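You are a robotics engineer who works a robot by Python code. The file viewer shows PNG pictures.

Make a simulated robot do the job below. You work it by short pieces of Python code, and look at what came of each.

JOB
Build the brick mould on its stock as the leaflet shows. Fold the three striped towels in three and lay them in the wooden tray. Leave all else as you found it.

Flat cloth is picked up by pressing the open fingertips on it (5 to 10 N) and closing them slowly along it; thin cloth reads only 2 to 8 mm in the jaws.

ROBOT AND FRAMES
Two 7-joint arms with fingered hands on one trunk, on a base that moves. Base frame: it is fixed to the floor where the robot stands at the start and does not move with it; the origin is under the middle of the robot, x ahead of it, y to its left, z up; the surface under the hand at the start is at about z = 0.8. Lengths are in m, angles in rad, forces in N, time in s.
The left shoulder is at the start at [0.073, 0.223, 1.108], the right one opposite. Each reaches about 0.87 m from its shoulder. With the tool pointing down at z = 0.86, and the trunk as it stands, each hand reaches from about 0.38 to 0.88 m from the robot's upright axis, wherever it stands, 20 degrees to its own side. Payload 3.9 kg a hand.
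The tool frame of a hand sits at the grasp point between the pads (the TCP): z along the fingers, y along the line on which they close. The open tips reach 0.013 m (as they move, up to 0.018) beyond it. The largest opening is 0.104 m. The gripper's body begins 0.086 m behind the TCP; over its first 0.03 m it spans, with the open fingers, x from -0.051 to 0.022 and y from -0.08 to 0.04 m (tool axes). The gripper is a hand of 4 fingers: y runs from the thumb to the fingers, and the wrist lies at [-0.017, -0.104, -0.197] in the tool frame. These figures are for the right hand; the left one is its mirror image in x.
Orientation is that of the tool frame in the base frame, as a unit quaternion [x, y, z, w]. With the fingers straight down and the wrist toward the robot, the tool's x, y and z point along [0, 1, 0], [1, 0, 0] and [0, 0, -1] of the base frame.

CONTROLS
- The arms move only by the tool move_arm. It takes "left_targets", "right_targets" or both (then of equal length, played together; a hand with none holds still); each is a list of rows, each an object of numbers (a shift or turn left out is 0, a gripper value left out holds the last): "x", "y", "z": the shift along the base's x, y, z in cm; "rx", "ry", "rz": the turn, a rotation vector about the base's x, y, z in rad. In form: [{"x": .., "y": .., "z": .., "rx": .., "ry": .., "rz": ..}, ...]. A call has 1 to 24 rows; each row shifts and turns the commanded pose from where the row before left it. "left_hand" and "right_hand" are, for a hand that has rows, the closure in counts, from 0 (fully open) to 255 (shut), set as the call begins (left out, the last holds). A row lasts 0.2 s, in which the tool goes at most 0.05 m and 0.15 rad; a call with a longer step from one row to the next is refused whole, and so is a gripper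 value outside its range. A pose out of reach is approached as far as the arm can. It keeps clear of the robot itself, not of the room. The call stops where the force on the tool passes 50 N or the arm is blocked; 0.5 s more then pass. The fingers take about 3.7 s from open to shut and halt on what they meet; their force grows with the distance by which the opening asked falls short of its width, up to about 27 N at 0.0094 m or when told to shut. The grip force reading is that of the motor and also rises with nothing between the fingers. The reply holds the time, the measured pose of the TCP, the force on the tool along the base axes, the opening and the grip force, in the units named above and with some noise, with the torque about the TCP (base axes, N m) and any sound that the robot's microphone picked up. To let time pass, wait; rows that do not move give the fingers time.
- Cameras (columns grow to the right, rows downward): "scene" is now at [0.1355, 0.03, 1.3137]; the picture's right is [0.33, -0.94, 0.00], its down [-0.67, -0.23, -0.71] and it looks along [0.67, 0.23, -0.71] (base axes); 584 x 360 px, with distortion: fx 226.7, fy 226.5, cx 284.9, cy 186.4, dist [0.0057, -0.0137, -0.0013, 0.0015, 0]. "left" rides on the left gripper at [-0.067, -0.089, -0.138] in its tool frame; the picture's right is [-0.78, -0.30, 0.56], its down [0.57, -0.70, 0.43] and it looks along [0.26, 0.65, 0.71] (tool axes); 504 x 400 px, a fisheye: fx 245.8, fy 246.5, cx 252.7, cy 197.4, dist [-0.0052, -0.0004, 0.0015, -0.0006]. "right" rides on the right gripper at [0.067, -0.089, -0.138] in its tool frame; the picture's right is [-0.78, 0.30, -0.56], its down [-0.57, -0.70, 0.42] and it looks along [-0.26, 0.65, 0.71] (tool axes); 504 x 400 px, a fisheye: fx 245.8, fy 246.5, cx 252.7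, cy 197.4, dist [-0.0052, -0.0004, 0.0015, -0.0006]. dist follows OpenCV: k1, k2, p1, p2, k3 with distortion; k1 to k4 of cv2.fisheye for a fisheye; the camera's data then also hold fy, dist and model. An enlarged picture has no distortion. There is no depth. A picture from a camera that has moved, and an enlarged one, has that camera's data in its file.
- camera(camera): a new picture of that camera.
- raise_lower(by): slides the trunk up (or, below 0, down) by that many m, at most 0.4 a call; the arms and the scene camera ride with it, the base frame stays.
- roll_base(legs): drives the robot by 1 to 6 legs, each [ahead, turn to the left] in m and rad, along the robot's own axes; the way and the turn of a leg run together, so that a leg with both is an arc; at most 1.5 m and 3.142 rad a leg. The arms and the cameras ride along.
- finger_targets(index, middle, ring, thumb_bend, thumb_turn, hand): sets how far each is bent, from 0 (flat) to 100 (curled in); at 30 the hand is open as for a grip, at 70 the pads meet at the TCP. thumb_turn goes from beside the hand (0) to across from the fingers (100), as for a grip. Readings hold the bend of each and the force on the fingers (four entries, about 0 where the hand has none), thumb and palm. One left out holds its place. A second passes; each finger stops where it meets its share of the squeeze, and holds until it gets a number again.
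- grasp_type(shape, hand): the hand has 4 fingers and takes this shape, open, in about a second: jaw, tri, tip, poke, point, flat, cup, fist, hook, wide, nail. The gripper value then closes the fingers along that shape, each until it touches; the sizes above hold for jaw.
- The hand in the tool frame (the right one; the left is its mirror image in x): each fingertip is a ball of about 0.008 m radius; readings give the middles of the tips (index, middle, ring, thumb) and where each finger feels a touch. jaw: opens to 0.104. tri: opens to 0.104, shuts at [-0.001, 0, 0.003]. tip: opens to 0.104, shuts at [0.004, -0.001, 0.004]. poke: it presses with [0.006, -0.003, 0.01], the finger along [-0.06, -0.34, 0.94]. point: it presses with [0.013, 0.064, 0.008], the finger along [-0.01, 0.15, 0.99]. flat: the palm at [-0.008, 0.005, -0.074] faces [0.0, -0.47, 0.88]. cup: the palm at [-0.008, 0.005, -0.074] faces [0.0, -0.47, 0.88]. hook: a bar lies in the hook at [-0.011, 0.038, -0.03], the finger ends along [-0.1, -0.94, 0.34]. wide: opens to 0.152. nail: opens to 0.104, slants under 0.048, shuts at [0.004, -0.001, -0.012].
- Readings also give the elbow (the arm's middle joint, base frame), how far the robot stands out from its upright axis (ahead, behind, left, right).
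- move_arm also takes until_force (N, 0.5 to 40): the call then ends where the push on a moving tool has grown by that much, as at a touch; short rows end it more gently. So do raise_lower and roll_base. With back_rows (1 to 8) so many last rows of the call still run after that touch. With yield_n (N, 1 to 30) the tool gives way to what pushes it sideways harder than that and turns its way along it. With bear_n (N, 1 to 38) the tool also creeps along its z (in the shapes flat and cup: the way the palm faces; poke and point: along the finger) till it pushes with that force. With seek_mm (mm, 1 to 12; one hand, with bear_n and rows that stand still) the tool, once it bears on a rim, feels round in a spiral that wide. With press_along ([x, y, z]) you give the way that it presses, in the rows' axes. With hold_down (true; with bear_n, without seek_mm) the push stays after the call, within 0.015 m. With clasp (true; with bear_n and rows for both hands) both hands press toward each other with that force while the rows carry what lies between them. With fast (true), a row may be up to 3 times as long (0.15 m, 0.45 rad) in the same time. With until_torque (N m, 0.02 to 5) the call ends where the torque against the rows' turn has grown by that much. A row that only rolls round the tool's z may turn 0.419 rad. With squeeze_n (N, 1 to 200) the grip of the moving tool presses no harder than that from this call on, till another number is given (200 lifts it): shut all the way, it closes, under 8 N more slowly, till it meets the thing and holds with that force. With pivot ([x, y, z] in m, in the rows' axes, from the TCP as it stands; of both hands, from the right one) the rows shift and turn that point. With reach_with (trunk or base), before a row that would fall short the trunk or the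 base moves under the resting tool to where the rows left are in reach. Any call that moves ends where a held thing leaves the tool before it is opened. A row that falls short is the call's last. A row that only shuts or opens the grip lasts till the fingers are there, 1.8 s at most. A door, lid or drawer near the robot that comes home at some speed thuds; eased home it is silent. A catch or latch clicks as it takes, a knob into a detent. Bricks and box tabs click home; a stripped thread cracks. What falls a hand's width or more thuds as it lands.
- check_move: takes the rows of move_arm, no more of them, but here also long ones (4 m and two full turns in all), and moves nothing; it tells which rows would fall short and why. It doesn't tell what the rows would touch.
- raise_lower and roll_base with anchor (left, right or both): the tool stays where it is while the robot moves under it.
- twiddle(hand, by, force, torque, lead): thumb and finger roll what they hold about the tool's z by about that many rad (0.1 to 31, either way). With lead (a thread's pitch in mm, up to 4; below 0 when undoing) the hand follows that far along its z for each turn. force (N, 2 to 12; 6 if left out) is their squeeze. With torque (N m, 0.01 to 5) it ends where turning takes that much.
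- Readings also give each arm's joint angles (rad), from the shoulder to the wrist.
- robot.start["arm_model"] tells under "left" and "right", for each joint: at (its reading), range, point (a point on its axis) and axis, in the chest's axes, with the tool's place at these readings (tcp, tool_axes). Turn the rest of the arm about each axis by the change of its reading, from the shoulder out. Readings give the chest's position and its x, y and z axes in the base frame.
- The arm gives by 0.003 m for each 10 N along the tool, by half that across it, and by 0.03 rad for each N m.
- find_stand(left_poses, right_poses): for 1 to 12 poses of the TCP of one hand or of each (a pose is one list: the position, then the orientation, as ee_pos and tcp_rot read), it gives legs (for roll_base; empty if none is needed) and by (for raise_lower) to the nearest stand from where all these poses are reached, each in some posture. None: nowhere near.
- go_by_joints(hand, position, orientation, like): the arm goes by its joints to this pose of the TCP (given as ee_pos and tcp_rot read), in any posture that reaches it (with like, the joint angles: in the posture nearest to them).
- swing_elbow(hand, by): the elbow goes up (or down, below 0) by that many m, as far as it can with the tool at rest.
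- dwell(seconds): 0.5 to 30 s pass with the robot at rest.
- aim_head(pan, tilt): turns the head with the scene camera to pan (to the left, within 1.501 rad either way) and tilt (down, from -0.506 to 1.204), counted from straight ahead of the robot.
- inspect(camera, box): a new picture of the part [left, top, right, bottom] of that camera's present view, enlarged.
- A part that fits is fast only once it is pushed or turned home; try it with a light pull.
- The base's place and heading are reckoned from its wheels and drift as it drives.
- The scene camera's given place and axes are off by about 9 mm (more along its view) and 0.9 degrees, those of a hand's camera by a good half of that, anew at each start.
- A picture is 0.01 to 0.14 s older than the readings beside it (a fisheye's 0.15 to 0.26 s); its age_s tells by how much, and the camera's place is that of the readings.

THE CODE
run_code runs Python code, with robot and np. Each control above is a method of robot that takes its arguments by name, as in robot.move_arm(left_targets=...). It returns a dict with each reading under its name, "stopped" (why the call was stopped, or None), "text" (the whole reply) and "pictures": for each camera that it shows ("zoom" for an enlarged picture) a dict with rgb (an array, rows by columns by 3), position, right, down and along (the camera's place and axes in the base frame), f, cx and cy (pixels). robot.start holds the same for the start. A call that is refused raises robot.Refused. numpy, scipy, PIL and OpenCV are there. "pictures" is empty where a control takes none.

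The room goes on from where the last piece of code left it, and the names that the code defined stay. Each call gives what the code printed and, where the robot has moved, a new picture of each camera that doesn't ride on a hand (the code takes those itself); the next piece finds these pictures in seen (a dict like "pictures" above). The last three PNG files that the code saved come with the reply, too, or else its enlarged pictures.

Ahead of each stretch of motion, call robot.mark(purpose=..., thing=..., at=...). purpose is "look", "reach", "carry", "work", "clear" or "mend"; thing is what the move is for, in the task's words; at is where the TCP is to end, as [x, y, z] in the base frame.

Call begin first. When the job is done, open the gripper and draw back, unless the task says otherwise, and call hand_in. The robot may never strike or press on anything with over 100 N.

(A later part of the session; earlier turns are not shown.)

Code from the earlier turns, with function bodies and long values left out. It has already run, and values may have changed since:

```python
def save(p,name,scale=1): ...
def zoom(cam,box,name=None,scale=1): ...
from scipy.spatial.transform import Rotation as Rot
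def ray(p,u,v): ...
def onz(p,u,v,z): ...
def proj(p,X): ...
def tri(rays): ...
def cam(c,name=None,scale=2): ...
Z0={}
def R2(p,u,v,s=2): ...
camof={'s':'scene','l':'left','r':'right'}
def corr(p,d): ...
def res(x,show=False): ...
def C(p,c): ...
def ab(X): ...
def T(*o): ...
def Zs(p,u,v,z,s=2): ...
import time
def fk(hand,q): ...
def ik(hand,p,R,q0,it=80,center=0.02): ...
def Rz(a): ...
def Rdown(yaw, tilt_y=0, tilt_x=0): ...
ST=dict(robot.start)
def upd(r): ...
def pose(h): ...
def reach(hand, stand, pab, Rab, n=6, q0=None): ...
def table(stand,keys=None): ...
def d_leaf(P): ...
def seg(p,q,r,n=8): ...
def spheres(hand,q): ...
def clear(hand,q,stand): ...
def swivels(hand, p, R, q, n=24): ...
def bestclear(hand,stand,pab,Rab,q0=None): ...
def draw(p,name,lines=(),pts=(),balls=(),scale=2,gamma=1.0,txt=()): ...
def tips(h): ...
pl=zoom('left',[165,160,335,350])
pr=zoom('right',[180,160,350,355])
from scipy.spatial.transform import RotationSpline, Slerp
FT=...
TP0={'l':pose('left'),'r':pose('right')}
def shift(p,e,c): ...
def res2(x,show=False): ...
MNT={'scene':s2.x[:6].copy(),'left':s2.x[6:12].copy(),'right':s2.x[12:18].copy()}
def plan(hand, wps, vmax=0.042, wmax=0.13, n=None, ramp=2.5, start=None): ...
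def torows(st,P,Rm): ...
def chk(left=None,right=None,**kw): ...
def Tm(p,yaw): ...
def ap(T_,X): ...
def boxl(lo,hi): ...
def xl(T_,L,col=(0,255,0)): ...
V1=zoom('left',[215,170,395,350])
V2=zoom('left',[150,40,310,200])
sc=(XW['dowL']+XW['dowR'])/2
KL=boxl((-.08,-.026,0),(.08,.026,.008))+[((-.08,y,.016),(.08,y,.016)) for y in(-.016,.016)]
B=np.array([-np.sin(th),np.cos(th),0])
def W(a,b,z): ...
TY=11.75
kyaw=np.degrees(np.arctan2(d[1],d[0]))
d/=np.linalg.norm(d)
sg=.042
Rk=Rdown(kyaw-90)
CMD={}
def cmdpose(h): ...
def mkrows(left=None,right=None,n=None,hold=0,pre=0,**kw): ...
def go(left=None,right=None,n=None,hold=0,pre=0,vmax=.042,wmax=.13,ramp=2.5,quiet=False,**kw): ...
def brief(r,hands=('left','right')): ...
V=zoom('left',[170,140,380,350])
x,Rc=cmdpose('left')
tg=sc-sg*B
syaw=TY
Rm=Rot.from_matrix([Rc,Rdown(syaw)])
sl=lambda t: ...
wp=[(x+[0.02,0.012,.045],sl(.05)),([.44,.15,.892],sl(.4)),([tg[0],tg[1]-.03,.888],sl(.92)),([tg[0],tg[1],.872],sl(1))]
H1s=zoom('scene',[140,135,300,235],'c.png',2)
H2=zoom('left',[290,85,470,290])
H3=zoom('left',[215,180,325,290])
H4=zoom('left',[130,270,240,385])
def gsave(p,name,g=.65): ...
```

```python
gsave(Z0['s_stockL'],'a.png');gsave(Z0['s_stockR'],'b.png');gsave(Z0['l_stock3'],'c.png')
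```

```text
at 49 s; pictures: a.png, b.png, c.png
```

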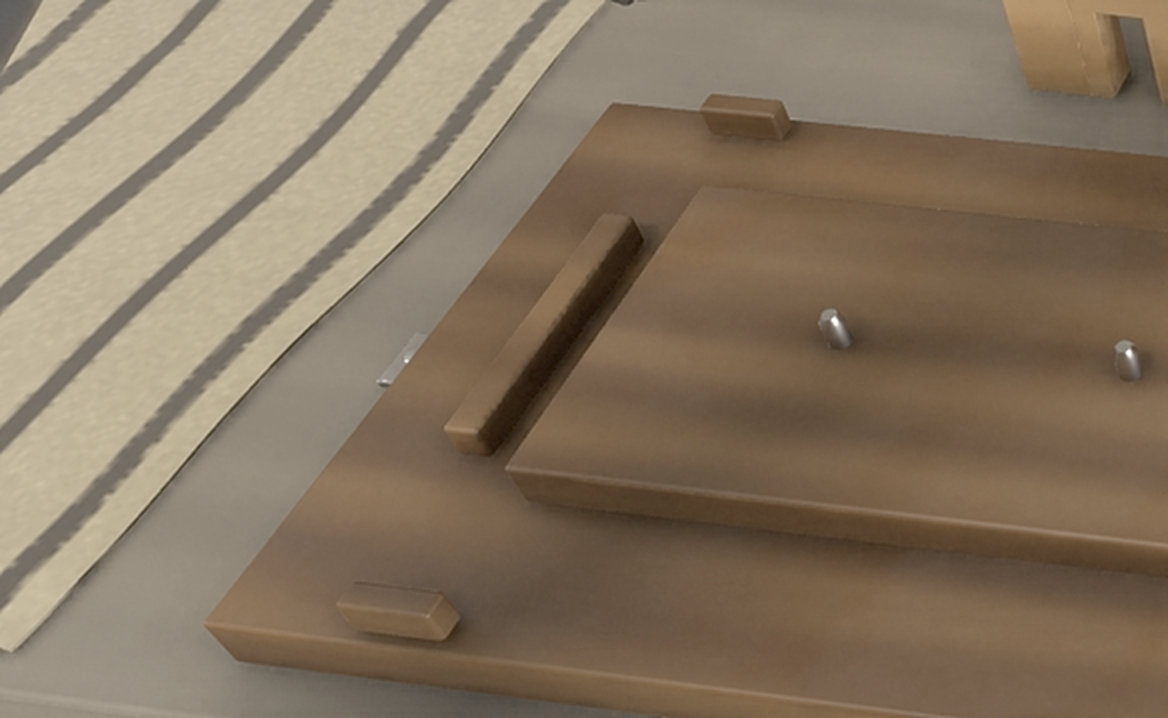

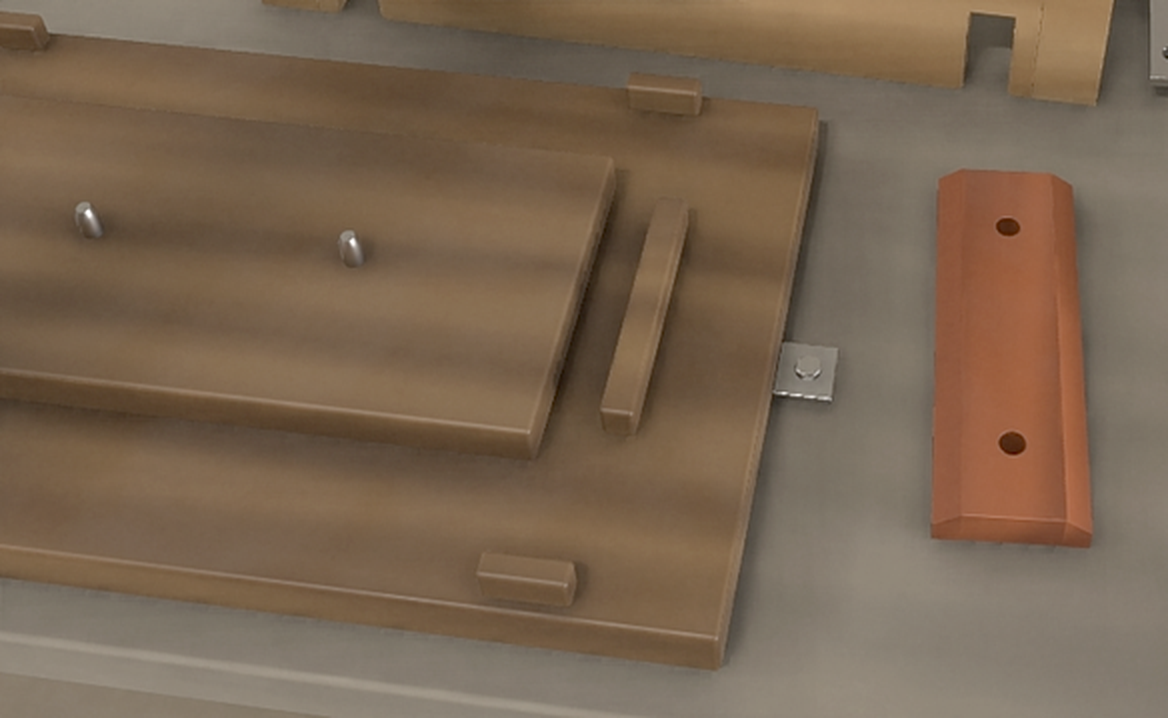

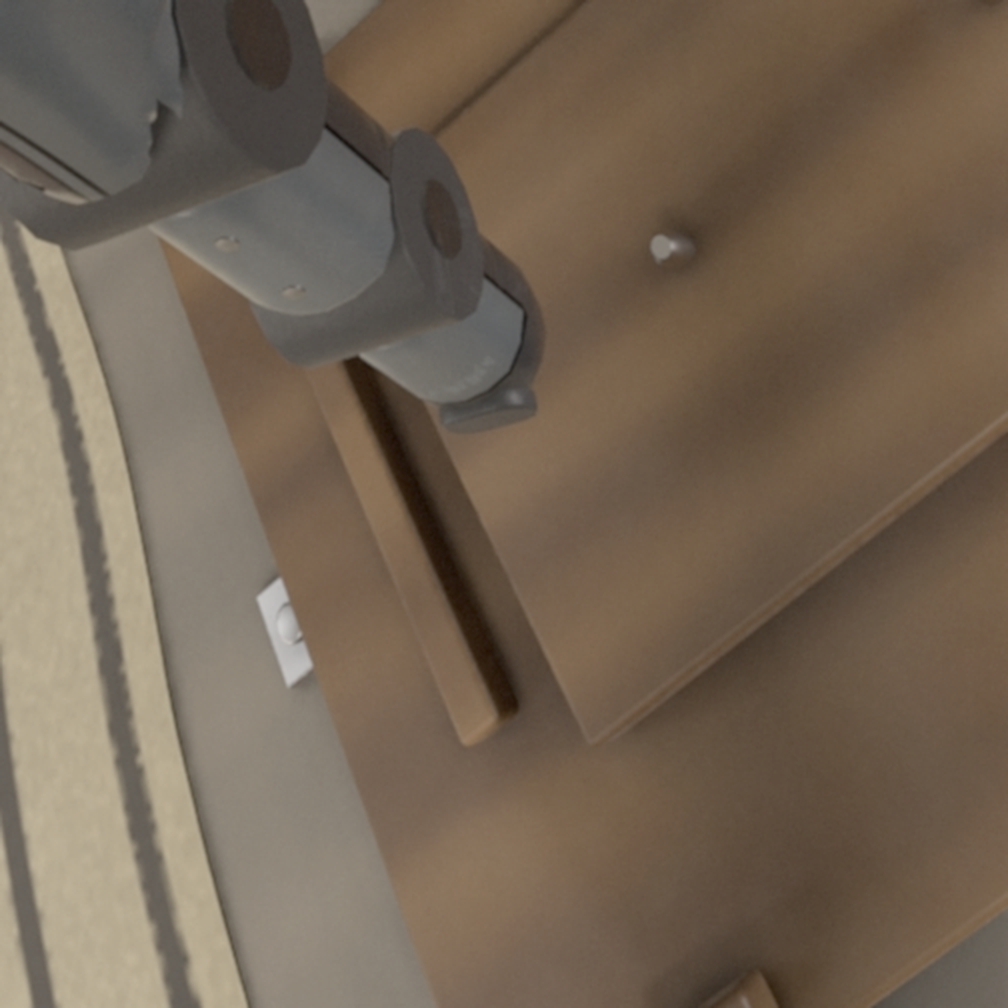

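```python
D0=dict(sW=.118,sL=.203,sH=.02,pW=.063,pL=.132,pH=.038,dS=.05,dH=.052,cI=.152,cO=.164,cW=.055,cH=.032,tI=.105,tO=.115,t1=.127,t2=.157,tH=.032,sy=.216,sZ=.006,
 kL=.08,kW=.027,kE=.008,kH=.016,kT=.016,eL=.104,eT=.009,eH=.089,eI=.064,eO=.083,eD=.045,gL=.189,gT=.009,gH=.089,gS=.173,gI=.132,gO=.151,gD=.045,bW=.009,bL=.187,bZ=.02)
PAR={k:np.array([v]) for k,v in D0.items()}; PRI={k:(np.array([v]),np.array([.005])) for k,v in D0.items()}
def addpar(n,v,sig,mean=None):
    PAR[n]=np.array(v,float); PRI[n]=(np.array(v if mean is None else mean,float),np.array(sig,float))
addpar('M_scene',MNT['scene'],[.005,.005,.008,.01,.01,.01],np.zeros(6))
for h in('left','right'): addpar('M_'+h,MNT[h],[.003,.003,.005,.006,.006,.006],np.zeros(6))
VIEWS={}; OBS=[]
def addview(vid,p,camn,stop,tcp=None,stand=None):
    if tcp is None: tcp=p['position'] if camn=='scene' else pose(camn)[0]
    VIEWS[vid]=dict(p=p,cam=camn,stop=stop,tcp=np.array(tcp,float),stand=stand)
    if 'E_'+stop not in PAR: addpar('E_'+stop,np.zeros(6),[.001]*3+[.002]*3 if camn=='scene' else [.0025]*3+[.005]*3)
    return vid
def addobj(n,pos,yaw,kind='table'):
    sig={'table':[1,1,.0003,.0005,.0005,3],'flat':[1,1,1,.0005,.0005,3],'free':[1,1,1,.2,.2,3]}[kind]
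    addpar('O_'+n,[*pos,0,0,np.radians(yaw)],sig)
def objT(n,P=None):
    o=(P or PAR)['O_'+n]; return (o[:3].copy(),Rz(o[5])@Rot.from_rotvec([o[3],o[4],0]).as_matrix())
def vcam(vid,P=None,told=False):
    P=P or PAR; v=VIEWS[vid]; q=corr(v['p'],P['M_'+v['cam']])
    if told: return q
    q=shift(q,P['E_'+v['stop']],v['tcp'])
    if v['stand']:
        b=P['B_'+v['stand']]; q=shift(q,np.array([b[0],b[1],0,0,0,b[2]]),np.zeros(3))
    return q
def ob(vid,obj,items,sig=1.):
    # items: 'x,y,z' -> (u,v) ; or 'x,y,z|x,y,z' -> (u,v) on that edge ; pixel places as shown at twice the size
    p=VIEWS[vid]['p']; Rc=np.stack([p['right'],p['down'],p['along']],1)
    for e,uv in (items.items() if isinstance(items,dict) else items):
        o,d=R2(p,*uv); dc=np.linalg.solve(Rc,d); dc/=np.linalg.norm(dc)
        OBS.append(dict(v=vid,o=obj,e=e,c=[compile('('+s_+')','','eval') for s_ in e.split('|')],d=dc,sig=sig))
def resid(P,OB):
    D={k:P[k][0] for k in D0}; cams={}; objs={}; out=[]; dist=[]
    for b in OB:
        if b['v'] not in cams:
            q=vcam(b['v'],P,told=False); cams[b['v']]=(q['position'],np.stack([q['right'],q['down'],q['along']],1))
        o,Rc=cams[b['v']]
        if b['o']=='tool':
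            q=vcam(b['v'],P,told=True); o,Rc=q['position'],np.stack([q['right'],q['down'],q['along']],1); t,Ro=np.zeros(3),np.eye(3)
        else:
            if b['o'] not in objs: objs[b['o']]=objT(b['o'],P)
            t,Ro=objs[b['o']]
        X=[Rc.T@(t+Ro@np.array(eval(c,{},D),float)-o) for c in b['c']]; r_=np.sqrt(X[0]@X[0]); d=b['d']
        sg_=b['sig']*np.hypot(.0005,.00025/r_)
        if len(X)==1:
            w=X[0]/r_; e=(w-d*(w@d)); out.append(e/sg_); dist.append(np.sqrt(e@e)*r_)
        else:
            n=np.cross(X[0],X[1]); n/=np.sqrt(n@n); e=n@d; out.append(np.array([e/sg_])); dist.append(abs(e)*r_)
    return np.concatenate(out),dist
def deps(b):
    v=VIEWS[b['v']]; s_={'M_'+v['cam']}|{n for c in b['c'] for n in c.co_names}
    if b['o']!='tool':
        s_|={'E_'+v['stop'],'O_'+b['o']}
        if v['stand']: s_.add('B_'+v['stand'])
    return s_
def solve(free=None,it=8,show=.7):
    DP=[deps(b) for b in OBS]
    used=set().union(*DP); free=[k for k in PAR if k in used and (free is None or k in free)]
    idx=[i for i,d in enumerate(DP) if d&set(free)]; OB=[OBS[i] for i in idx]; DP=[DP[i] for i in idx]
    off=np.r_[0,np.cumsum([3 if len(b['c'])==1 else 1 for b in OB])]; po=np.r_[0,np.cumsum([len(PAR[k]) for k in free])]
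    for _ in range(it):
        r0,dist=resid(PAR,OB); J=np.zeros((len(r0),po[-1]))
        for j,k in enumerate(free):
            sub=[i for i,d in enumerate(DP) if k in d]; rows=np.concatenate([np.arange(off[i],off[i+1]) for i in sub]); SB=[OB[i] for i in sub]
            for m in range(len(PAR[k])):
                old=PAR[k][m]; PAR[k][m]=old+1e-6; J[rows,po[j]+m]=(resid(PAR,SB)[0]-r0[rows])/1e-6; PAR[k][m]=old
        w=np.concatenate([np.full(off[i+1]-off[i],1/np.sqrt(1+(r0[off[i]:off[i+1]]**2).sum()/4)) for i in range(len(OB))])
        x=np.concatenate([PAR[k] for k in free]); mu=np.concatenate([PRI[k][0] for k in free]); sg_=np.concatenate([PRI[k][1] for k in free])
        Hh=(J*w[:,None]).T@J+np.diag(1/sg_**2); dx=-np.linalg.solve(Hh,(J*w[:,None]).T@r0+(x-mu)/sg_**2)
        for j,k in enumerate(free): PAR[k]+=dx[po[j]:po[j+1]]
        if np.abs(dx).max()<2e-5: break
    r0,dist=resid(PAR,OB); print('n',len(OB),'rms mm',round(1000*np.sqrt(np.mean(np.square(dist))),2),[(b['v'],b['o'],b['e'],round(d*1000,1)) for b,d in zip(OB,dist) if d*1000>show])
    cv=np.sqrt(np.diag(np.linalg.inv(Hh))); SD.update({k:cv[po[j]:po[j+1]] for j,k in enumerate(free)})
    for c_ in MNT: MNT[c_]=PAR['M_'+c_].copy()
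SD={}
for n,p in Z0.items(): addview(n,p,camof[n[0]],n[0].upper()+'0',None if n[0]=='s' else TP0[n[0]][0])
addview('pl',pl,'left','L0',TP0['l'][0]); addview('pr',pr,'right','R0',TP0['r'][0])
for h,vid in(('left','pl'),('right','pr')):
    for p,t,uv,wt in FT[h]: ob(vid,'tool',{'%f,%f,%f'%tuple(t):uv},sig=2.5/wt)
addobj('stock',[sc[0],sc[1],.8],TY); addobj('kick0',[.531,.084,.8],15.6); addobj('e1',[.59,-.118,.8],11.7); addobj('e2',[.93,-.09,.8],36); addobj('s1',[.648,.268,.8],99.6)
addobj('barA',[.86,.092,.8],11.7); addobj('barB',[.87,.038,.8],11.7)
ob('s_stockL','stock',{'-sW,sL,sH':(205,623),'-sW,sL,0':(239,660),'sW,sL,sH':(611,103),'-pW,pL,pH':(505,468),'pW,pL,pH':(703,186),'-pW,pL,sH':(526,502),'0,dS,dH':(829,314),'0,-dS,dH':(1124,346),'-cW,cO,cH':(444,430),'-cW,cI,cH':(478,434),'cW,cO,cH':(604,213),'cW,cI,cH':(633,216),'-cW,cI,sH':(491,456),'-tI,t2,tH':(356,582),'-tI,t1,tH':(442,592),'-tO,t1,tH':(428,612),'-tO,t2,tH':(336,603),'-tO,t1,sH':(443,642),'-tI,t1,sH':(461,620),'tO,t2,tH':(712,94),'tO,t1,tH':(781,100),'tI,t1,tH':(771,115),'tI,t2,tH':(700,109),'tI,t1,sH':(783,140)})
ob('s_stockR','stock',{'sW,-sL,sH':(817,108),'-sW,-sL,sH':(720,636),'-sW,-sL,0':(720,669),'pW,-pL,pH':(612,158),'-pW,-pL,pH':(533,432),'-pW,-pL,sH':(535,459),'0,dS,dH':(84,207),'0,-dS,dH':(347,236),'-cW,-cI,cH':(601,410),'-cW,-cO,cH':(635,413),'cW,-cI,cH':(658,198),'cW,-cO,cH':(687,200),'-tI,-t1,tH':(481,552),'-tI,-t2,tH':(574,561),'-tO,-t2,tH':(569,585),'-tO,-t1,tH':(474,575),'tO,-t1,tH':(630,73),'tO,-t2,tH':(701,79),'tI,-t2,tH':(698,96),'tI,-t1,tH':(626,90),'0,-sy,sZ':(807,365)})
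ob('l_stock3','stock',{'0,dS,dH':(662,246),'-pW,pL,pH':(589,743),'-cW,cO,cH':(464,746),'-cW,cI,cH':(499,717)})
ob('l_stock','stock',{'0,dS,dH':(226,625),'0,-dS,dH':(621,288)})
ob('l_stock2','stock',{'-sW,-sL,sH':(846,572),'sW,-sL,sH':(71,197),'-pW,-pL,pH':(388,574),'pW,-pL,pH':(44,348),'-cW,-cO,cH':(414,477),'cW,-cO,cH':(137,317),'-tI,-t2,tH':(648,640),'-tO,-t2,tH':(690,663)})
ob('r_kick','stock',{'sW,-sL,sH':(514,33),'0,-sy,sZ':(274,418)}); ob('l_kick','stock',{'0,-sy,sZ':(263,762)})
ob('s_kick','kick0',{'dS,0,kH':(487.5,166),'-dS,0,kH':(494,482.5),'-kL,kW,0':(376,621),'-kL,-kW,0':(609,635),'-kL,kT,kH':(421,588),'-kL,-kT,kH':(575,597),'kL,kT,kH':(421,82),'kL,-kT,kH':(552,88),'kL,kW,kE':(387,96),'kL,-kW,kE':(582,106)})
ob('r_kick','kick0',{'dS,0,kH':(729,293.5),'-dS,0,kH':(556,626),'-kL,kW,kE':(354,735),'-kL,-kW,kE':(627,779),'kL,-kW,kE':(859,258)}); ob('l_kick','kick0',{'dS,0,kH':(206,512),'-dS,0,kH':(611,615),'-kL,kW,0':(668,761),'kL,kW,0':(65,568),'-kL,-kW,kE':(845,597)})
# side 1: x along its length to the left, y toward the robot
ob('s_side','s1',{'-gS,0,gH':(1048,339.5),'gS,0,gH':(103.5,235.5),'-gL,gT,0':(1063,543),'gL,gT,0':(107,428),'-gL,gT,gH':(1090,358),'-gL,-gT,gH':(1095,328),'gL,gT,gH':(55,246),'gL,-gT,gH':(73,218),'-gI,gT,gD':(918,437),'-gO,gT,gD':(971,443),'gI,gT,gD':(227,356),'gO,gT,gD':(176,350)})
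ob('s_bars','s1',{'-gS,0,gH':(285,432)}); ob('r_bars','s1',{'-gS,0,gH':(209,558),'-gL,gT,0':(172,829),'-gL,gT,gH':(265,620),'-gL,-gT,gH':(292,574),'-gO,gT,gD':(56,653)}); ob('r_side','s1',{'gS,0,gH':(99,466)})
ob('l_side2','s1',{'-gS,0,gH':(417.5,438.5),'-gL,gT,0':(501,672),'-gL,gT,gH':(500,398),'-gL,-gT,gH':(440,387),'-gO,gT,gD':(388,646),'-gI,gT,gD':(332,695)})
for o_,s_,r_,l_ in(('barA',((397.5,592),(385.5,71)),((322,801),(614.5,176)),(525,528)),('barB',((567,608),(511,79)),((511.5,894),(736,261)),(680,380))):
    ob('s_bars',o_,{'-gS,0,bZ':s_[0],'gS,0,bZ':s_[1]}); ob('r_bars',o_,{'-gS,0,bZ':r_[0],'gS,0,bZ':r_[1]}); ob('l_side2',o_,{'-gS,0,bZ':l_})
ob('r_bars','barA',{'-bL,bW,bZ':(270,828),'-bL,-bW,bZ':(334,861)}); ob('r_bars','barB',{'-bL,bW,bZ':(468,924),'-bL,-bW,bZ':(527,952)})
ob('s_bars','e2',{'eL,eT,0':(712,188)}); ob('r_end2','e2',{'eL,eT,0':(274,360),'eL,eT,eH':(451,137),'eL,-eT,eH':(497,155)}); ob('l_end2','e2',{'eL,eT,0':(166,698),'eL,eT,eH':(125,499),'-eL,eT,0':(724,525),'-eL,-eT,eH':(774,186),'-eI,eT,eD':(599,437),'-eO,eT,eD':(665,412),'eI,eT,eD':(235,571),'eO,eT,eD':(194,587)})
ob('s_end','e1',{'eL,eT,0':(442,148),'-eL,eT,0':(553,661),'-eL,-eT,0':(615,670),'-eL,eT,eH':(666,493),'-eL,-eT,eH':(735,499),'-eI,eT,eD':(577,463)}); ob('r_end1','e1',{'eL,eT,0':(418,177),'-eL,eT,0':(254,900)}); ob('l_kick','e1',{'eL,eT,0':(423,99)})
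addview('V1',V1,'left','L1',[.5305,.0839,.872]); addview('V2',V2,'left','L1',[.5305,.0839,.872])
ob('V1','kick0',{'-dS,0,kH':(535.5,277),'-kL,kW,0':(785,340),'-kL,-kW,kE':(608,107)}); ob('V1','stock',{'0,-sy,sZ':(590,773)})
ob('V2','e1',{'-eL,eT,0':(875,491),'-eL,eT,eH':(696,187),'-eL,-eT,eH':(675,159),'-eI,eT,eD':(660,467),'-eO,eT,eD':(724,415)})
for n,p in(('H2',H2),('H3',H3),('H4',H4)): addview(n,p,'left','L3')
addview('H1s',H1s,'scene','S1'); x,Rc=pose('left'); addobj('kickH',x+sg*B-[0,0,.008],TY+90,'free')
ob('H2','stock',{'sW,-sL,sH':(286,179),'pW,-pL,pH':(154,390),'-pW,-pL,pH':(528,818),'cW,-cO,cH':(293,353),'cW,-cI,cH':(256,381),'-cW,-cO,cH':(643,657),'-cW,-cI,cH':(574,688),'-cW,-cI,sH':(578,712),'0,-sy,sZ':(682,398),'tO,-t2,tH':(146,255),'tI,-t1,tH':(77,327),'tO,-t1,tH':(65,315),'tI,-t1,sH':(93,351),'tI,-t2,sH':(171,293)})
ob('H4','stock',{'-pW,pL,pH':(336,829),'-cW,cO,cH':(241,768),'-cW,cI,cH':(285,747),'cW,cI,cH':(318,174),'cW,cO,cH':(287,196)})
ob('H4','kickH',{'dS,0,kH':(470,174),'kL,kW,0':(436,449),'kL,kW,kE':(384,451),'kL,kT,kH':(339,381)},sig=.6)
ob('H3','kickH',{'-dS,0,kH':(305,500),'-kL,kW,0':(858,653),'-kL,kW,kE':(805,621),'-kL,kT,kH':(703,481),'-kL,-kT,kH':(531,128),'-kL,-kW,kE':(535,85),'-kL,-kW,0':(589,130)},sig=.6)
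ob('H1s','stock',{'sW,-sL,sH':(1073,173),'-sW,-sL,sH':(992,615),'-sW,-sL,0':(992,641),'-sW,sL,sH':(39,489),'-sW,sL,0':(62,511),'pW,-pL,pH':(901,221),'-pW,-pL,pH':(843,458),'0,-sy,sZ':(1063,397)})
ob('H1s','kickH',{'-kL,kW,0':(726,334),'-kL,-kW,kE':(753,221)})
t0=time.time(); solve(show=1.0); print(time.time()-t0)
print({k:round(float(PAR[k][0])*1000,1) for k in D0})
for k in PAR:
    if k not in D0: print(k,PAR[k],SD.get(k,np.zeros(1)).round(4))
```

```text
n 199 rms mm 0.52 [('pl', 'tool', '0.531919,0.388628,1.023722', np.float64(1.6)), ('pl', 'tool', '0.530901,0.413461,1.028491', np.float64(1.4)), ('pl', 'tool', '0.410285,0.378134,1.027416', np.float64(1.2)), ('pr', 'tool', '0.443108,-0.051234,1.036276', np.float64(1.3)), ('s_stockL', 'stock', '-tO,t1,tH', np.float64(1.2)), ('s_stockR', 'stock', '-tI,-t1,tH', np.float64(1.0)), ('s_stockR', 'stock', '-tO,-t1,tH', np.float64(1.1)), ('s_stockR', 'stock', 'tI,-t1,tH', np.float64(1.3)), ('r_kick', 'stock', 'sW,-sL,sH', np.float64(1.1)), ('s_side', 's1', '-gL,gT,gH', np.float64(1.0)), ('l_side2', 's1', '-gL,gT,0', np.float64(1.3)), ('H1s', 'stock', '-sW,-sL,sH', np.float64(1.3))]
0.4323537349700928
{'sW': 117.8, 'sL': 202.8, 'sH': 21.2, 'pW': 63.1, 'pL': 131.0, 'pH': 38.0, 'dS': 49.6, 'dH': 52.3, 'cI': 151.4, 'cO': 162.4, 'cW': 48.7, 'cH': 34.2, 'tI': 106.3, 'tO': 114.1, 't1': 126.7, 't2': 155.7, 'tH': 34.3, 'sy': 215.4, 'sZ': 6.8, 'kL': 79.3, 'kW': 26.7, 'kE': 8.7, 'kH': 15.8, 'kT': 17.4, 'eL': 104.1, 'eT': 8.5, 'eH': 88.9, 'eI': 64.4, 'eO': 83.2, 'eD': 44.0, 'gL': 188.3, 'gT': 8.4, 'gH': 89.2, 'gS': 172.7, 'gI': 131.4, 'gO': 150.7, 'gD': 44.7, 'bW': 8.8, 'bL': 189.1, 'bZ': 18.9}
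M_scene [ 0.0063 -0.0035  0.0006  0.0144  0.0026 -0.001 ] [0.0021 0.0015 0.0027 0.0018 0.0028 0.003 ]
M_left [ 0.0024 -0.0005  0.0032  0.0023  0.0007 -0.0112] [0.0008 0.0008 0.0016 0.0031 0.003  0.0033]
M_right [ 0.0045 -0.0035  0.0046 -0.0106 -0.0001  0.0037] [0.0009 0.0009 0.002  0.0039 0.0038 0.004 ]
E_S0 [ 0.0003 -0.0008  0.0003 -0.0001  0.0001  0.0012] [0.0009 0.0008 0.0009 0.0016 0.0016 0.0015]
E_R0 [-0.0018 -0.0024 -0.0017  0.0008  0.0082 -0.0075] [0.0018 0.0016 0.0017 0.0038 0.0037 0.004 ]
E_L0 [-0.0002 -0.0003 -0.0007 -0.0008 -0.0068  0.0002] [0.0015 0.0015 0.0014 0.0029 0.0028 0.0027]
O_stock [ 0.4543  0.3595  0.8001 -0.      0.0003  0.2011] [0.0016 0.0015 0.0003 0.0005 0.0005 0.0035]
O_kick0 [ 0.5312  0.0817  0.7999 -0.     -0.      0.2708] [0.0015 0.0013 0.0002 0.0005 0.0005 0.0037]
O_e1 [ 0.5924 -0.1207  0.7999 -0.      0.      0.1997] [0.0018 0.0017 0.0003 0.0005 0.0005 0.0039]
O_e2 [ 0.9361 -0.0944  0.8002 -0.0001 -0.0001  0.6342] [0.0025 0.0022 0.0003 0.0005 0.0005 0.0056]
O_s1 [ 0.6493  0.2666  0.8    -0.     -0.      1.7356] [0.0016 0.0014 0.0003 0.0005 0.0005 0.0037]
O_barA [ 0.8639  0.0881  0.7999  0.     -0.      0.2012] [0.0021 0.0018 0.0003 0.0005 0.0005 0.0037]
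O_barB [ 0.8751  0.0336  0.8001 -0.     -0.0001  0.202 ] [0.0021 0.0019 0.0003 0.0005 0.0005 0.0037]
E_L1 [ 0.0015  0.0019 -0.0003  0.0029  0.0046  0.0097] [0.0014 0.0016 0.0012 0.0034 0.0036 0.0029]
E_L3 [-0.0004  0.0021 -0.0005  0.0005 -0.0004 -0.0037] [0.0014 0.0015 0.0011 0.0029 0.003  0.0028]
E_S1 [-0.0002  0.0006 -0.0002  0.     -0.0008 -0.0012] [0.0009 0.0009 0.0009 0.0016 0.0016 0.0015]
O_kickH [0.4528 0.3616 0.8622 0.0005 0.038  1.7721] [0.0016 0.0015 0.0005 0.0053 0.0031 0.0039]
at 49 s; pictures: none, as the robot has not moved
```

```python
def retarget(h,Tobj,Tdes,stop=None):
    # commanded pose that brings the held thing from Tobj to Tdes
    x,Rc=cmdpose(h); e=PAR['E_'+stop][:3] if stop else np.zeros(3)
    dR=Tdes[1]@Tobj[1].T
    return Tdes[0]+dR@(x+e-Tobj[0])-e, dR@Rc
def stockT(x=0,y=0,z=0,yaw=0):
    t,R=objT('stock'); return (t+R@np.array([x,y,z]),R@Rz(np.radians(yaw)))
xa,Ra=retarget('left',objT('kickH'),stockT(z=.055,yaw=90),'L3'); print(xa,cmdpose('left')[0])
r=go(left=[(xa,Ra)],n=3)
robot.mark(purpose='work',thing='red plate (frog) down on the dowels',at=[float(xa[0]),float(xa[1]),.846])
r=go(left=[(xa-[0,0,.017],Ra)],vmax=.002,ramp=1,until_force=3)
H5=zoom('left',[140,150,380,390],'a.png',2)
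```

```text
[0.4633 0.3162 0.8633] [0.4618 0.3186 0.872 ]
t 50.3 stopped: None
  left pos [0.4629, 0.3162, 0.8635] F [-0.1, -0.4, -0.1] M [0.03, 0.04, 0.02] open 0.0455 grip 20.2 ff [10.5, 9.3, 0.0, 0.0, 19.8, 0.0]
  > left_touch: [[-0.0098, 0.0273, 0.0045], [0.0098, 0.0263, 0.0033], -, [0.0, -0.0277, 0.0028]]
t 52.6 stopped: stopped in row 9 (left hand): the force on the tool changed by as much as was asked; the commanded pose now lies on the row's line, as far along as the tool got
  left pos [0.4635, 0.3165, 0.8525] F [0.0, 0.4, 0.2] M [-0.01, -0.09, -0.01] open 0.0455 grip 20.4 ff [12.1, 9.2, 0.0, 0.0, 19.8, 0.1]
  > left_touch: [[-0.0107, 0.0274, 0.0043], [0.0113, 0.0273, 0.0042], -, [-0.0011, -0.0269, 0.0032]]
at 53 s; pictures: scene, a.png
```

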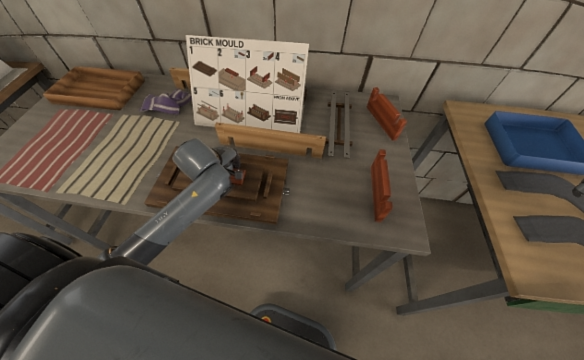

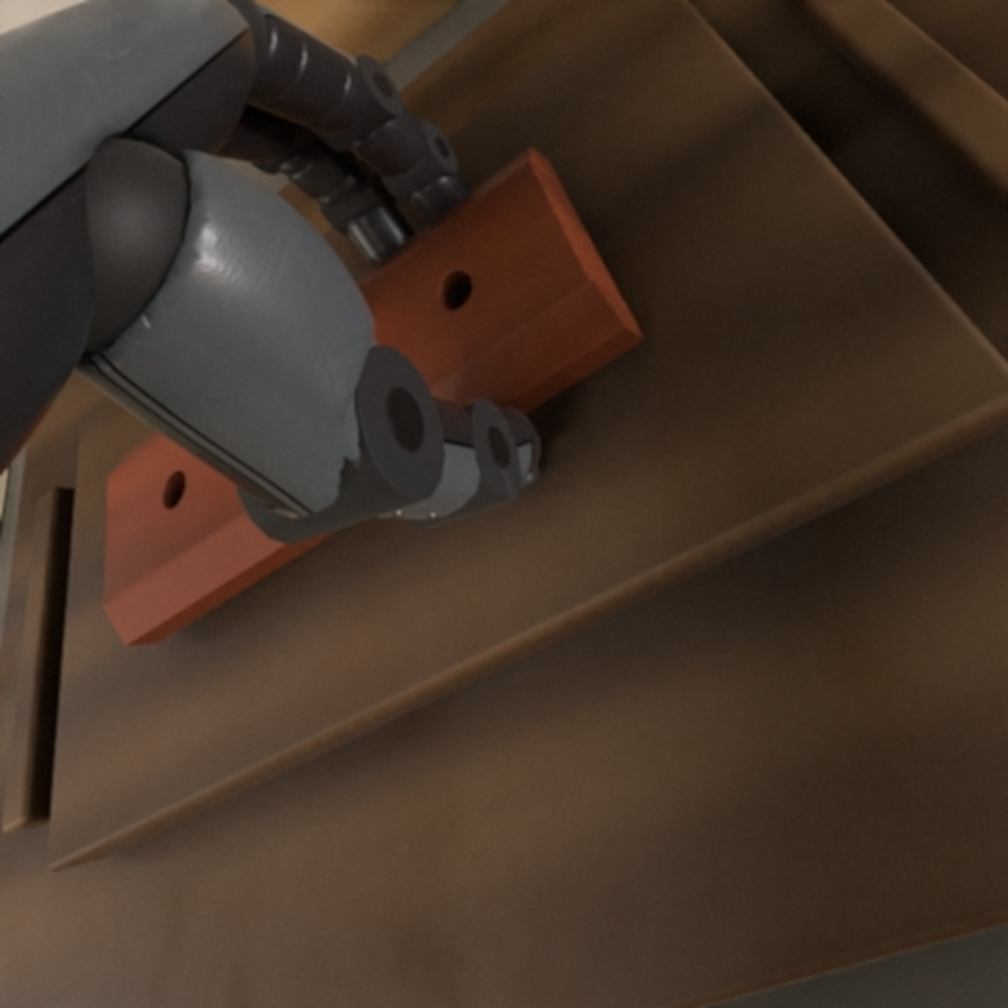

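```python
x,Rc=pose('left'); Rn=Rdown(TY)
robot.mark(purpose='clear',thing='red plate (frog)',at=[float(x[0]),float(x[1]),.875])
r=go(left=[(x+[0,0,.026],Rn)],pre=3,vmax=.012,left_hand=105)
H5=zoom('left',[140,170,380,400]); x,Rc=pose('left')
addview('H5',H5,'left','L4')
def stockL():
    D={k:PAR[k][0] for k in D0}; g=lambda s_:eval(s_,{},D)
    L=boxl(g('-sW,-sL,0'),g('sW,sL,sH'))+boxl(g('-pW,-pL,sH'),g('pW,pL,pH'))+boxl(g('-cW,cI,sH'),g('cW,cO,cH'))+boxl(g('-cW,-cO,sH'),g('cW,-cI,cH'))
    for sx in(1,-1):
        for sy_ in(1,-1): L+=boxl((sx*D['tI'],sy_*D['t1'],D['sH']),(sx*D['tO'],sy_*D['t2'],D['tH']))
    return L
KL=boxl((-.0793,-.0267,0),(.0793,.0267,.0087))+[((-.0793,y,.0158),(.0793,y,.0158)) for y in(-.0174,.0174)]
PAR['E_L4'][:]=PAR['E_L3']
draw(vcam('H5'),'a.png',lines=xl(objT('stock'),stockL(),(0,255,255))+xl(stockT(z=.038,yaw=90),KL),gamma=.7)
```

```text
t 55.2 stopped: None
  left pos [0.4631, 0.3161, 0.8784] F [0.0, -0.2, -0.2] M [0.02, -0.02, 0.01] open 0.0618 grip 0.0 ff [0.0, 0.0, 0.0, 0.0, 0.0, 0.0]
at 55 s; pictures: scene, a.png
```

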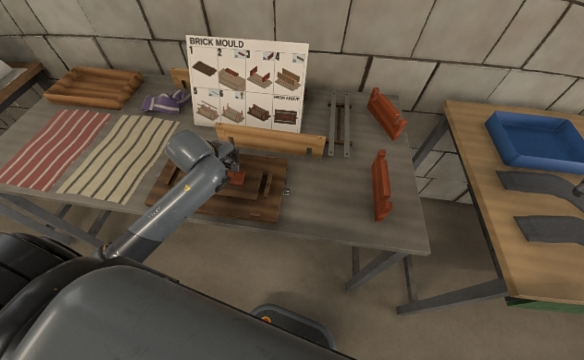

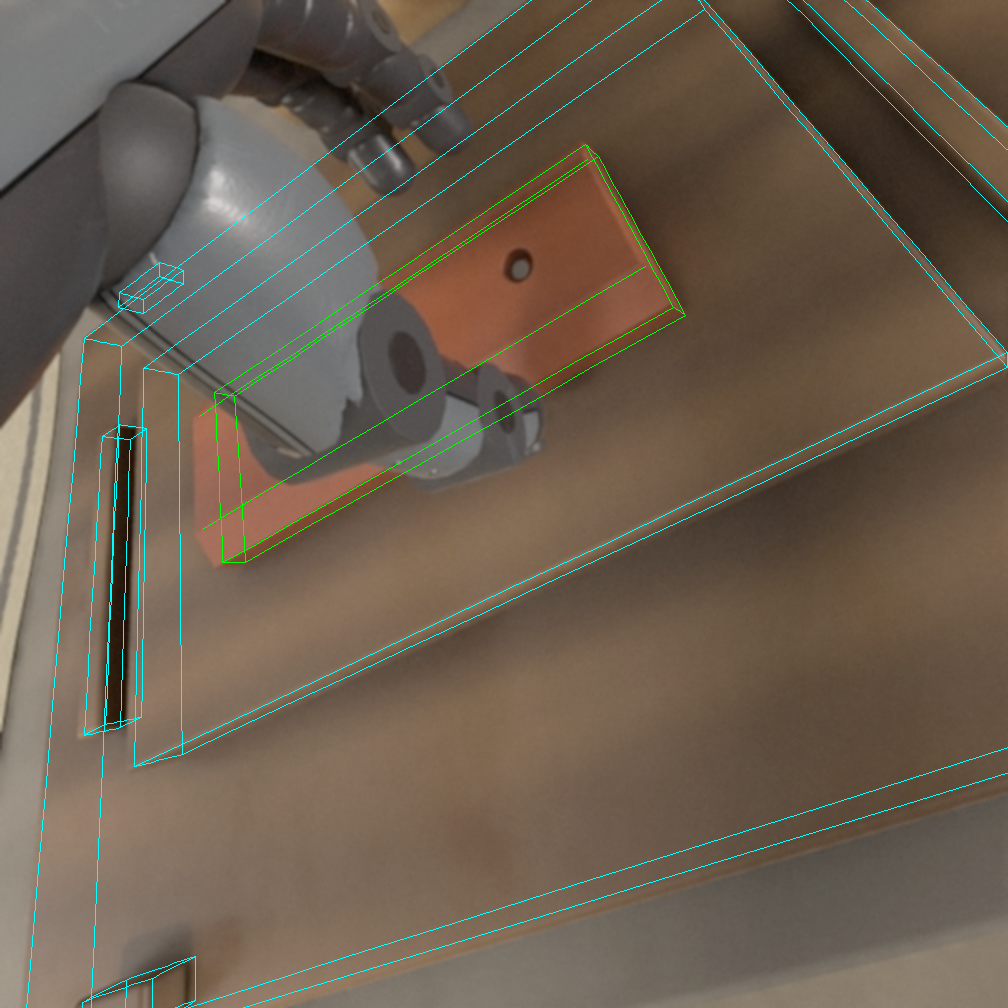

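```python
H6=zoom('left',[150,255,260,385]); H7=zoom('left',[255,160,420,290]); H7s=zoom('scene',[190,140,300,230])
gsave(H6,'a.png');gsave(H7,'b.png');gsave(H7s,'c.png')
```

```text
at 55 s; pictures: a.png, b.png, c.png
```

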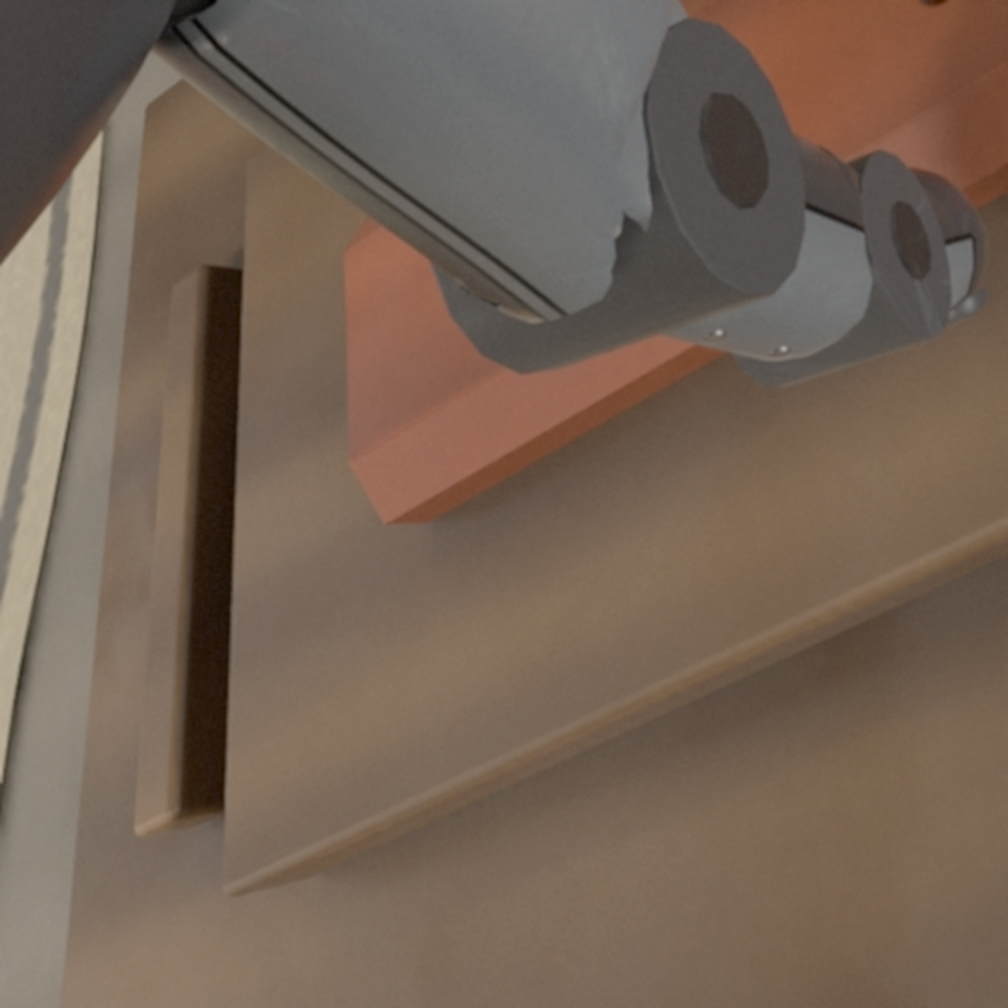

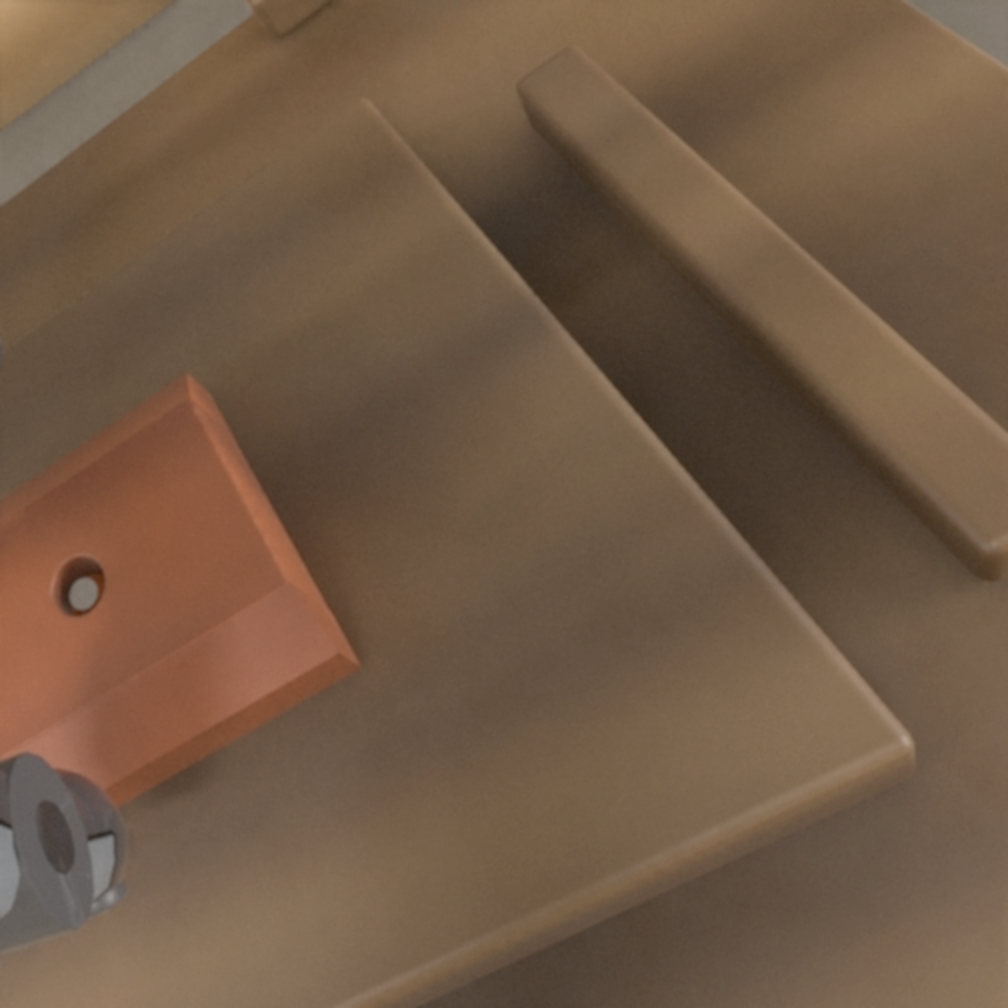

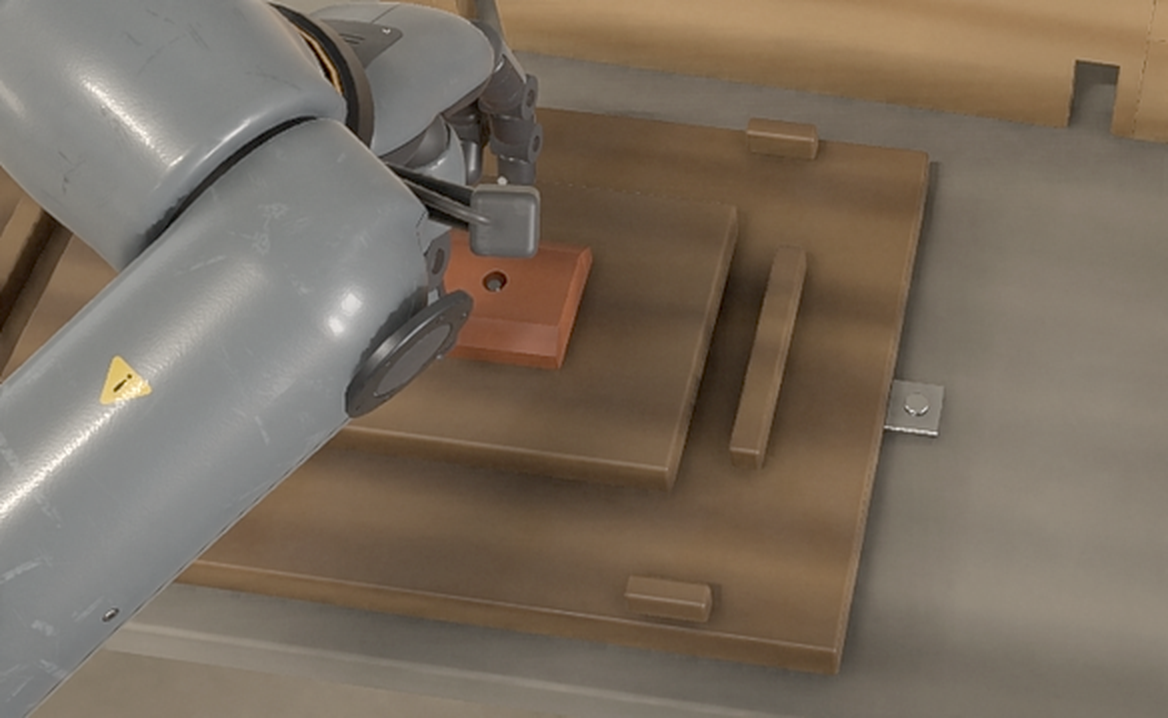

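```python
addview('H6',H6,'left','L4');addview('H7',H7,'left','L4');addview('H7s',H7s,'scene','S1')
addobj('kick',stockT(z=.038)[0],TY+90,'free')
ob('H6','stock',{'-pW,pL,pH':(223,892),'pW,pL,pH':(247,159),'-cW,cO,cH':(135,832),'-cW,cI,cH':(176,814),'cW,cI,cH':(204,265),'sW,sL,sH':(146,107)})
ob('H6','kick',{'kL,kW,0':(429,521),'kL,kW,kE':(385,523),'kL,kT,kH':(348,463)},sig=.6)
ob('H7','stock',{'pW,-pL,pH':(367,98),'-pW,-pL,pH':(915,741),'-pW,-pL,sH':(914,769),'cW,-cO,cH':(573,45),'cW,-cI,cH':(516,87),'0,-dS,dH':(83,594)})
ob('H7','kick',{'-dS,0,kH':(78,585),'-kL,kW,0':(360,665),'-kL,kW,kE':(341,653),'-kL,kT,kH':(287,580),'-kL,-kW,kE':(189,375),'-kL,-kT,kH':(189,399)},sig=.6)
ob('H7s','stock',{'pW,-pL,pH':(737,205),'-pW,-pL,pH':(668,470),'sW,-sL,sH':(929,152),'-sW,-sL,0':(837,673),'0,-sy,sZ':(917,403)})
ob('H7s','kick',{'-dS,0,kH':(495,281),'-kL,kW,0':(559,367)})
solve(show=1.2)
def rel(n,ref='stock'):
    t,R=objT(ref); t2,R2_=objT(n); return (R.T@(t2-t)*1000).round(1),np.degrees(Rot.from_matrix(R.T@R2_).as_euler('ZYX')).round(2)
print(rel('kick'),PAR['pH'],PAR['dH'],PAR['kH'],SD['O_kick'])
```

```text
n 227 rms mm 0.5 [('pl', 'tool', '0.531919,0.388628,1.023722', np.float64(1.6)), ('pl', 'tool', '0.530901,0.413461,1.028491', np.float64(1.5)), ('pl', 'tool', '0.410285,0.378134,1.027416', np.float64(1.4)), ('pr', 'tool', '0.443108,-0.051234,1.036276', np.float64(1.3)), ('s_stockR', 'stock', 'tI,-t1,tH', np.float64(1.3)), ('l_side2', 's1', '-gL,gT,0', np.float64(1.3)), ('H1s', 'stock', '-sW,-sL,sH', np.float64(1.6))]
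(array([-0.6, -0.9, 39.5]), array([90.54,  0.12,  0.49])) [0.0381] [0.0524] [0.0158] [0.0015 0.0013 0.0006 0.0079 0.0041 0.0039]
at 55 s; pictures: none, as the robot has not moved
```

```python
E=PAR['E_L4'][:3]; dl=stockT(y=.045,z=.054)[0]-E; dr=stockT(y=-.045,z=.054)[0]-E
robot.mark(purpose='work',thing='red plate (frog), pressed home over each dowel',at=[float(dl[0]),float(dl[1]),.867])
r=go(left=[(dl+[0,-.02,.024],Rn),(dl+[0,0,.018],Rn)],vmax=.012,left_hand=245,squeeze_n=10,hold=1); print(ST['left_fingertips'])
r=upd(robot.move_arm(left_targets=[dict(z=0.)]*8,bear_n=20)); CMD.pop('left',None); brief(r,['left']); print(ST['left_fingertips'])
H8=zoom('left',[170,160,380,370],'a.png',2)
```

```text
t 57.7 stopped: None
  left pos [0.4452, 0.4025, 0.8739] F [0.0, 0.0, -0.3] M [0.0, -0.03, -0.01] open 0.0037 grip 0.1 ff [0.0, 0.0, 0.0, 0.1, 0.0, 0.0]
[[-0.0083, 0.0097, 0.0033], [0.0108, 0.0098, 0.0041], [0.0301, -0.0066, -0.0532], [-0.0005, -0.0105, 0.0029]]
t 59.6 stopped: None
  left pos [0.4453, 0.4013, 0.8678] F [-2.1, 1.4, 18.8] M [-0.07, 0.27, -0.02] open 0.0048 grip 0.0 ff [0.7, 0.0, 0.0, 0.1, 18.1, 0.0]
  > left_mean force: [-1.97, 0.37, 14.74]
  > left_touch: [[-0.0119, 0.0096, 0.0134], -, -, [-0.0026, -0.0136, 0.0126]]
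[[-0.0083, 0.0097, 0.0033], [0.0108, 0.0098, 0.0041], [0.0301, -0.0066, -0.0532], [0.0013, -0.0102, 0.0023]]
at 60 s; pictures: scene, a.png
```

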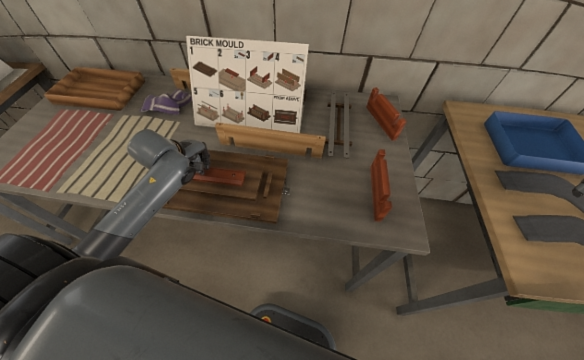

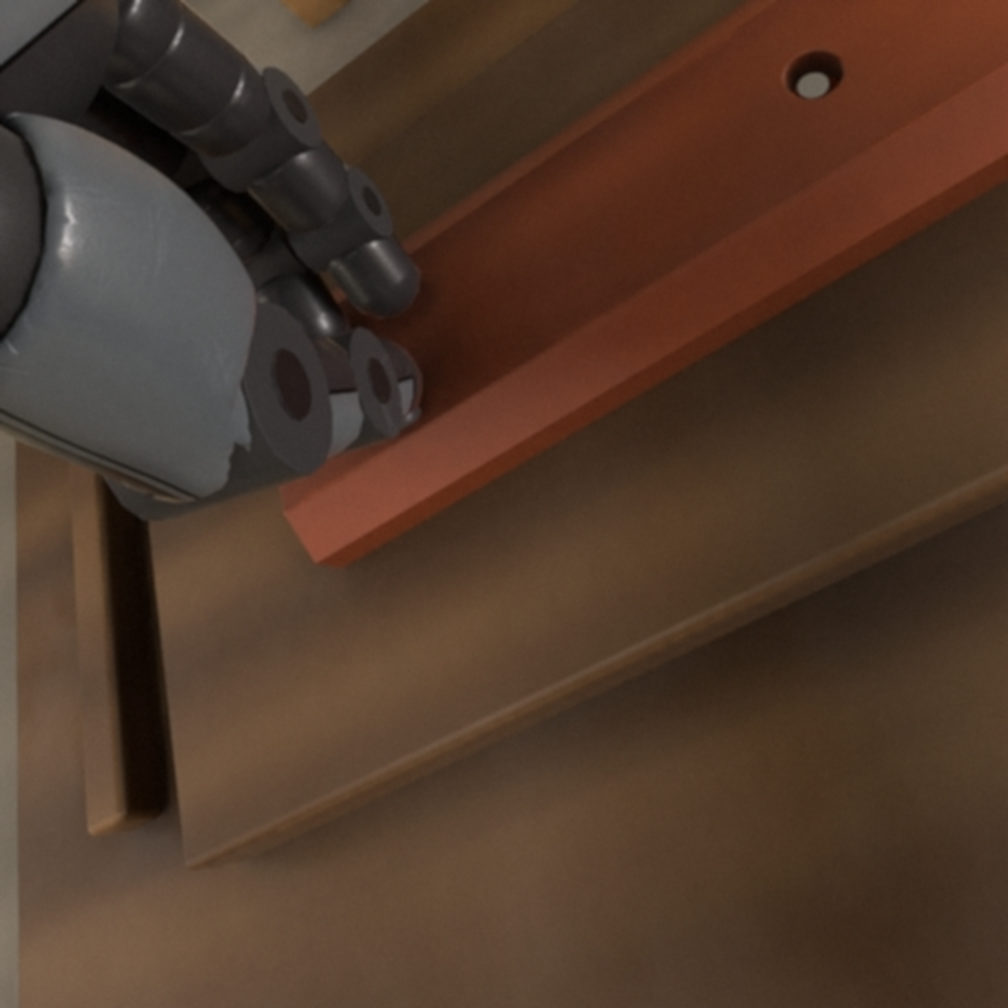

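```python
r=go(left=[(dl+[0,-.015,.024],Rn),(dr+[0,.015,.023],Rn),(dr+[0,0,.0165],Rn)],vmax=.02,quiet=True)
r=upd(robot.move_arm(left_targets=[dict(z=0.)]*6,bear_n=20)); CMD.pop('left',None); brief(r,['left'])
te,Re=objT('e1'); print(te,np.degrees(PAR['O_e1'][5]))
```

```text
t 63.2 stopped: None
  left pos [0.4645, 0.3171, 0.8681] F [-0.5, 6.3, 20.5] M [-0.02, 0.22, -0.06] open 0.0041 grip 0.0 ff [0.3, 0.0, 0.0, 0.0, 24.2, 0.0]
  > left_mean force: [-0.77, 7.5, 18.48]
  > left_touch: [[-0.0119, 0.0099, 0.0125], -, -, [-0.0033, -0.0135, 0.0128]]
[ 0.5926 -0.1209  0.7999] 11.446379725880984
at 63 s; pictures: scene
```

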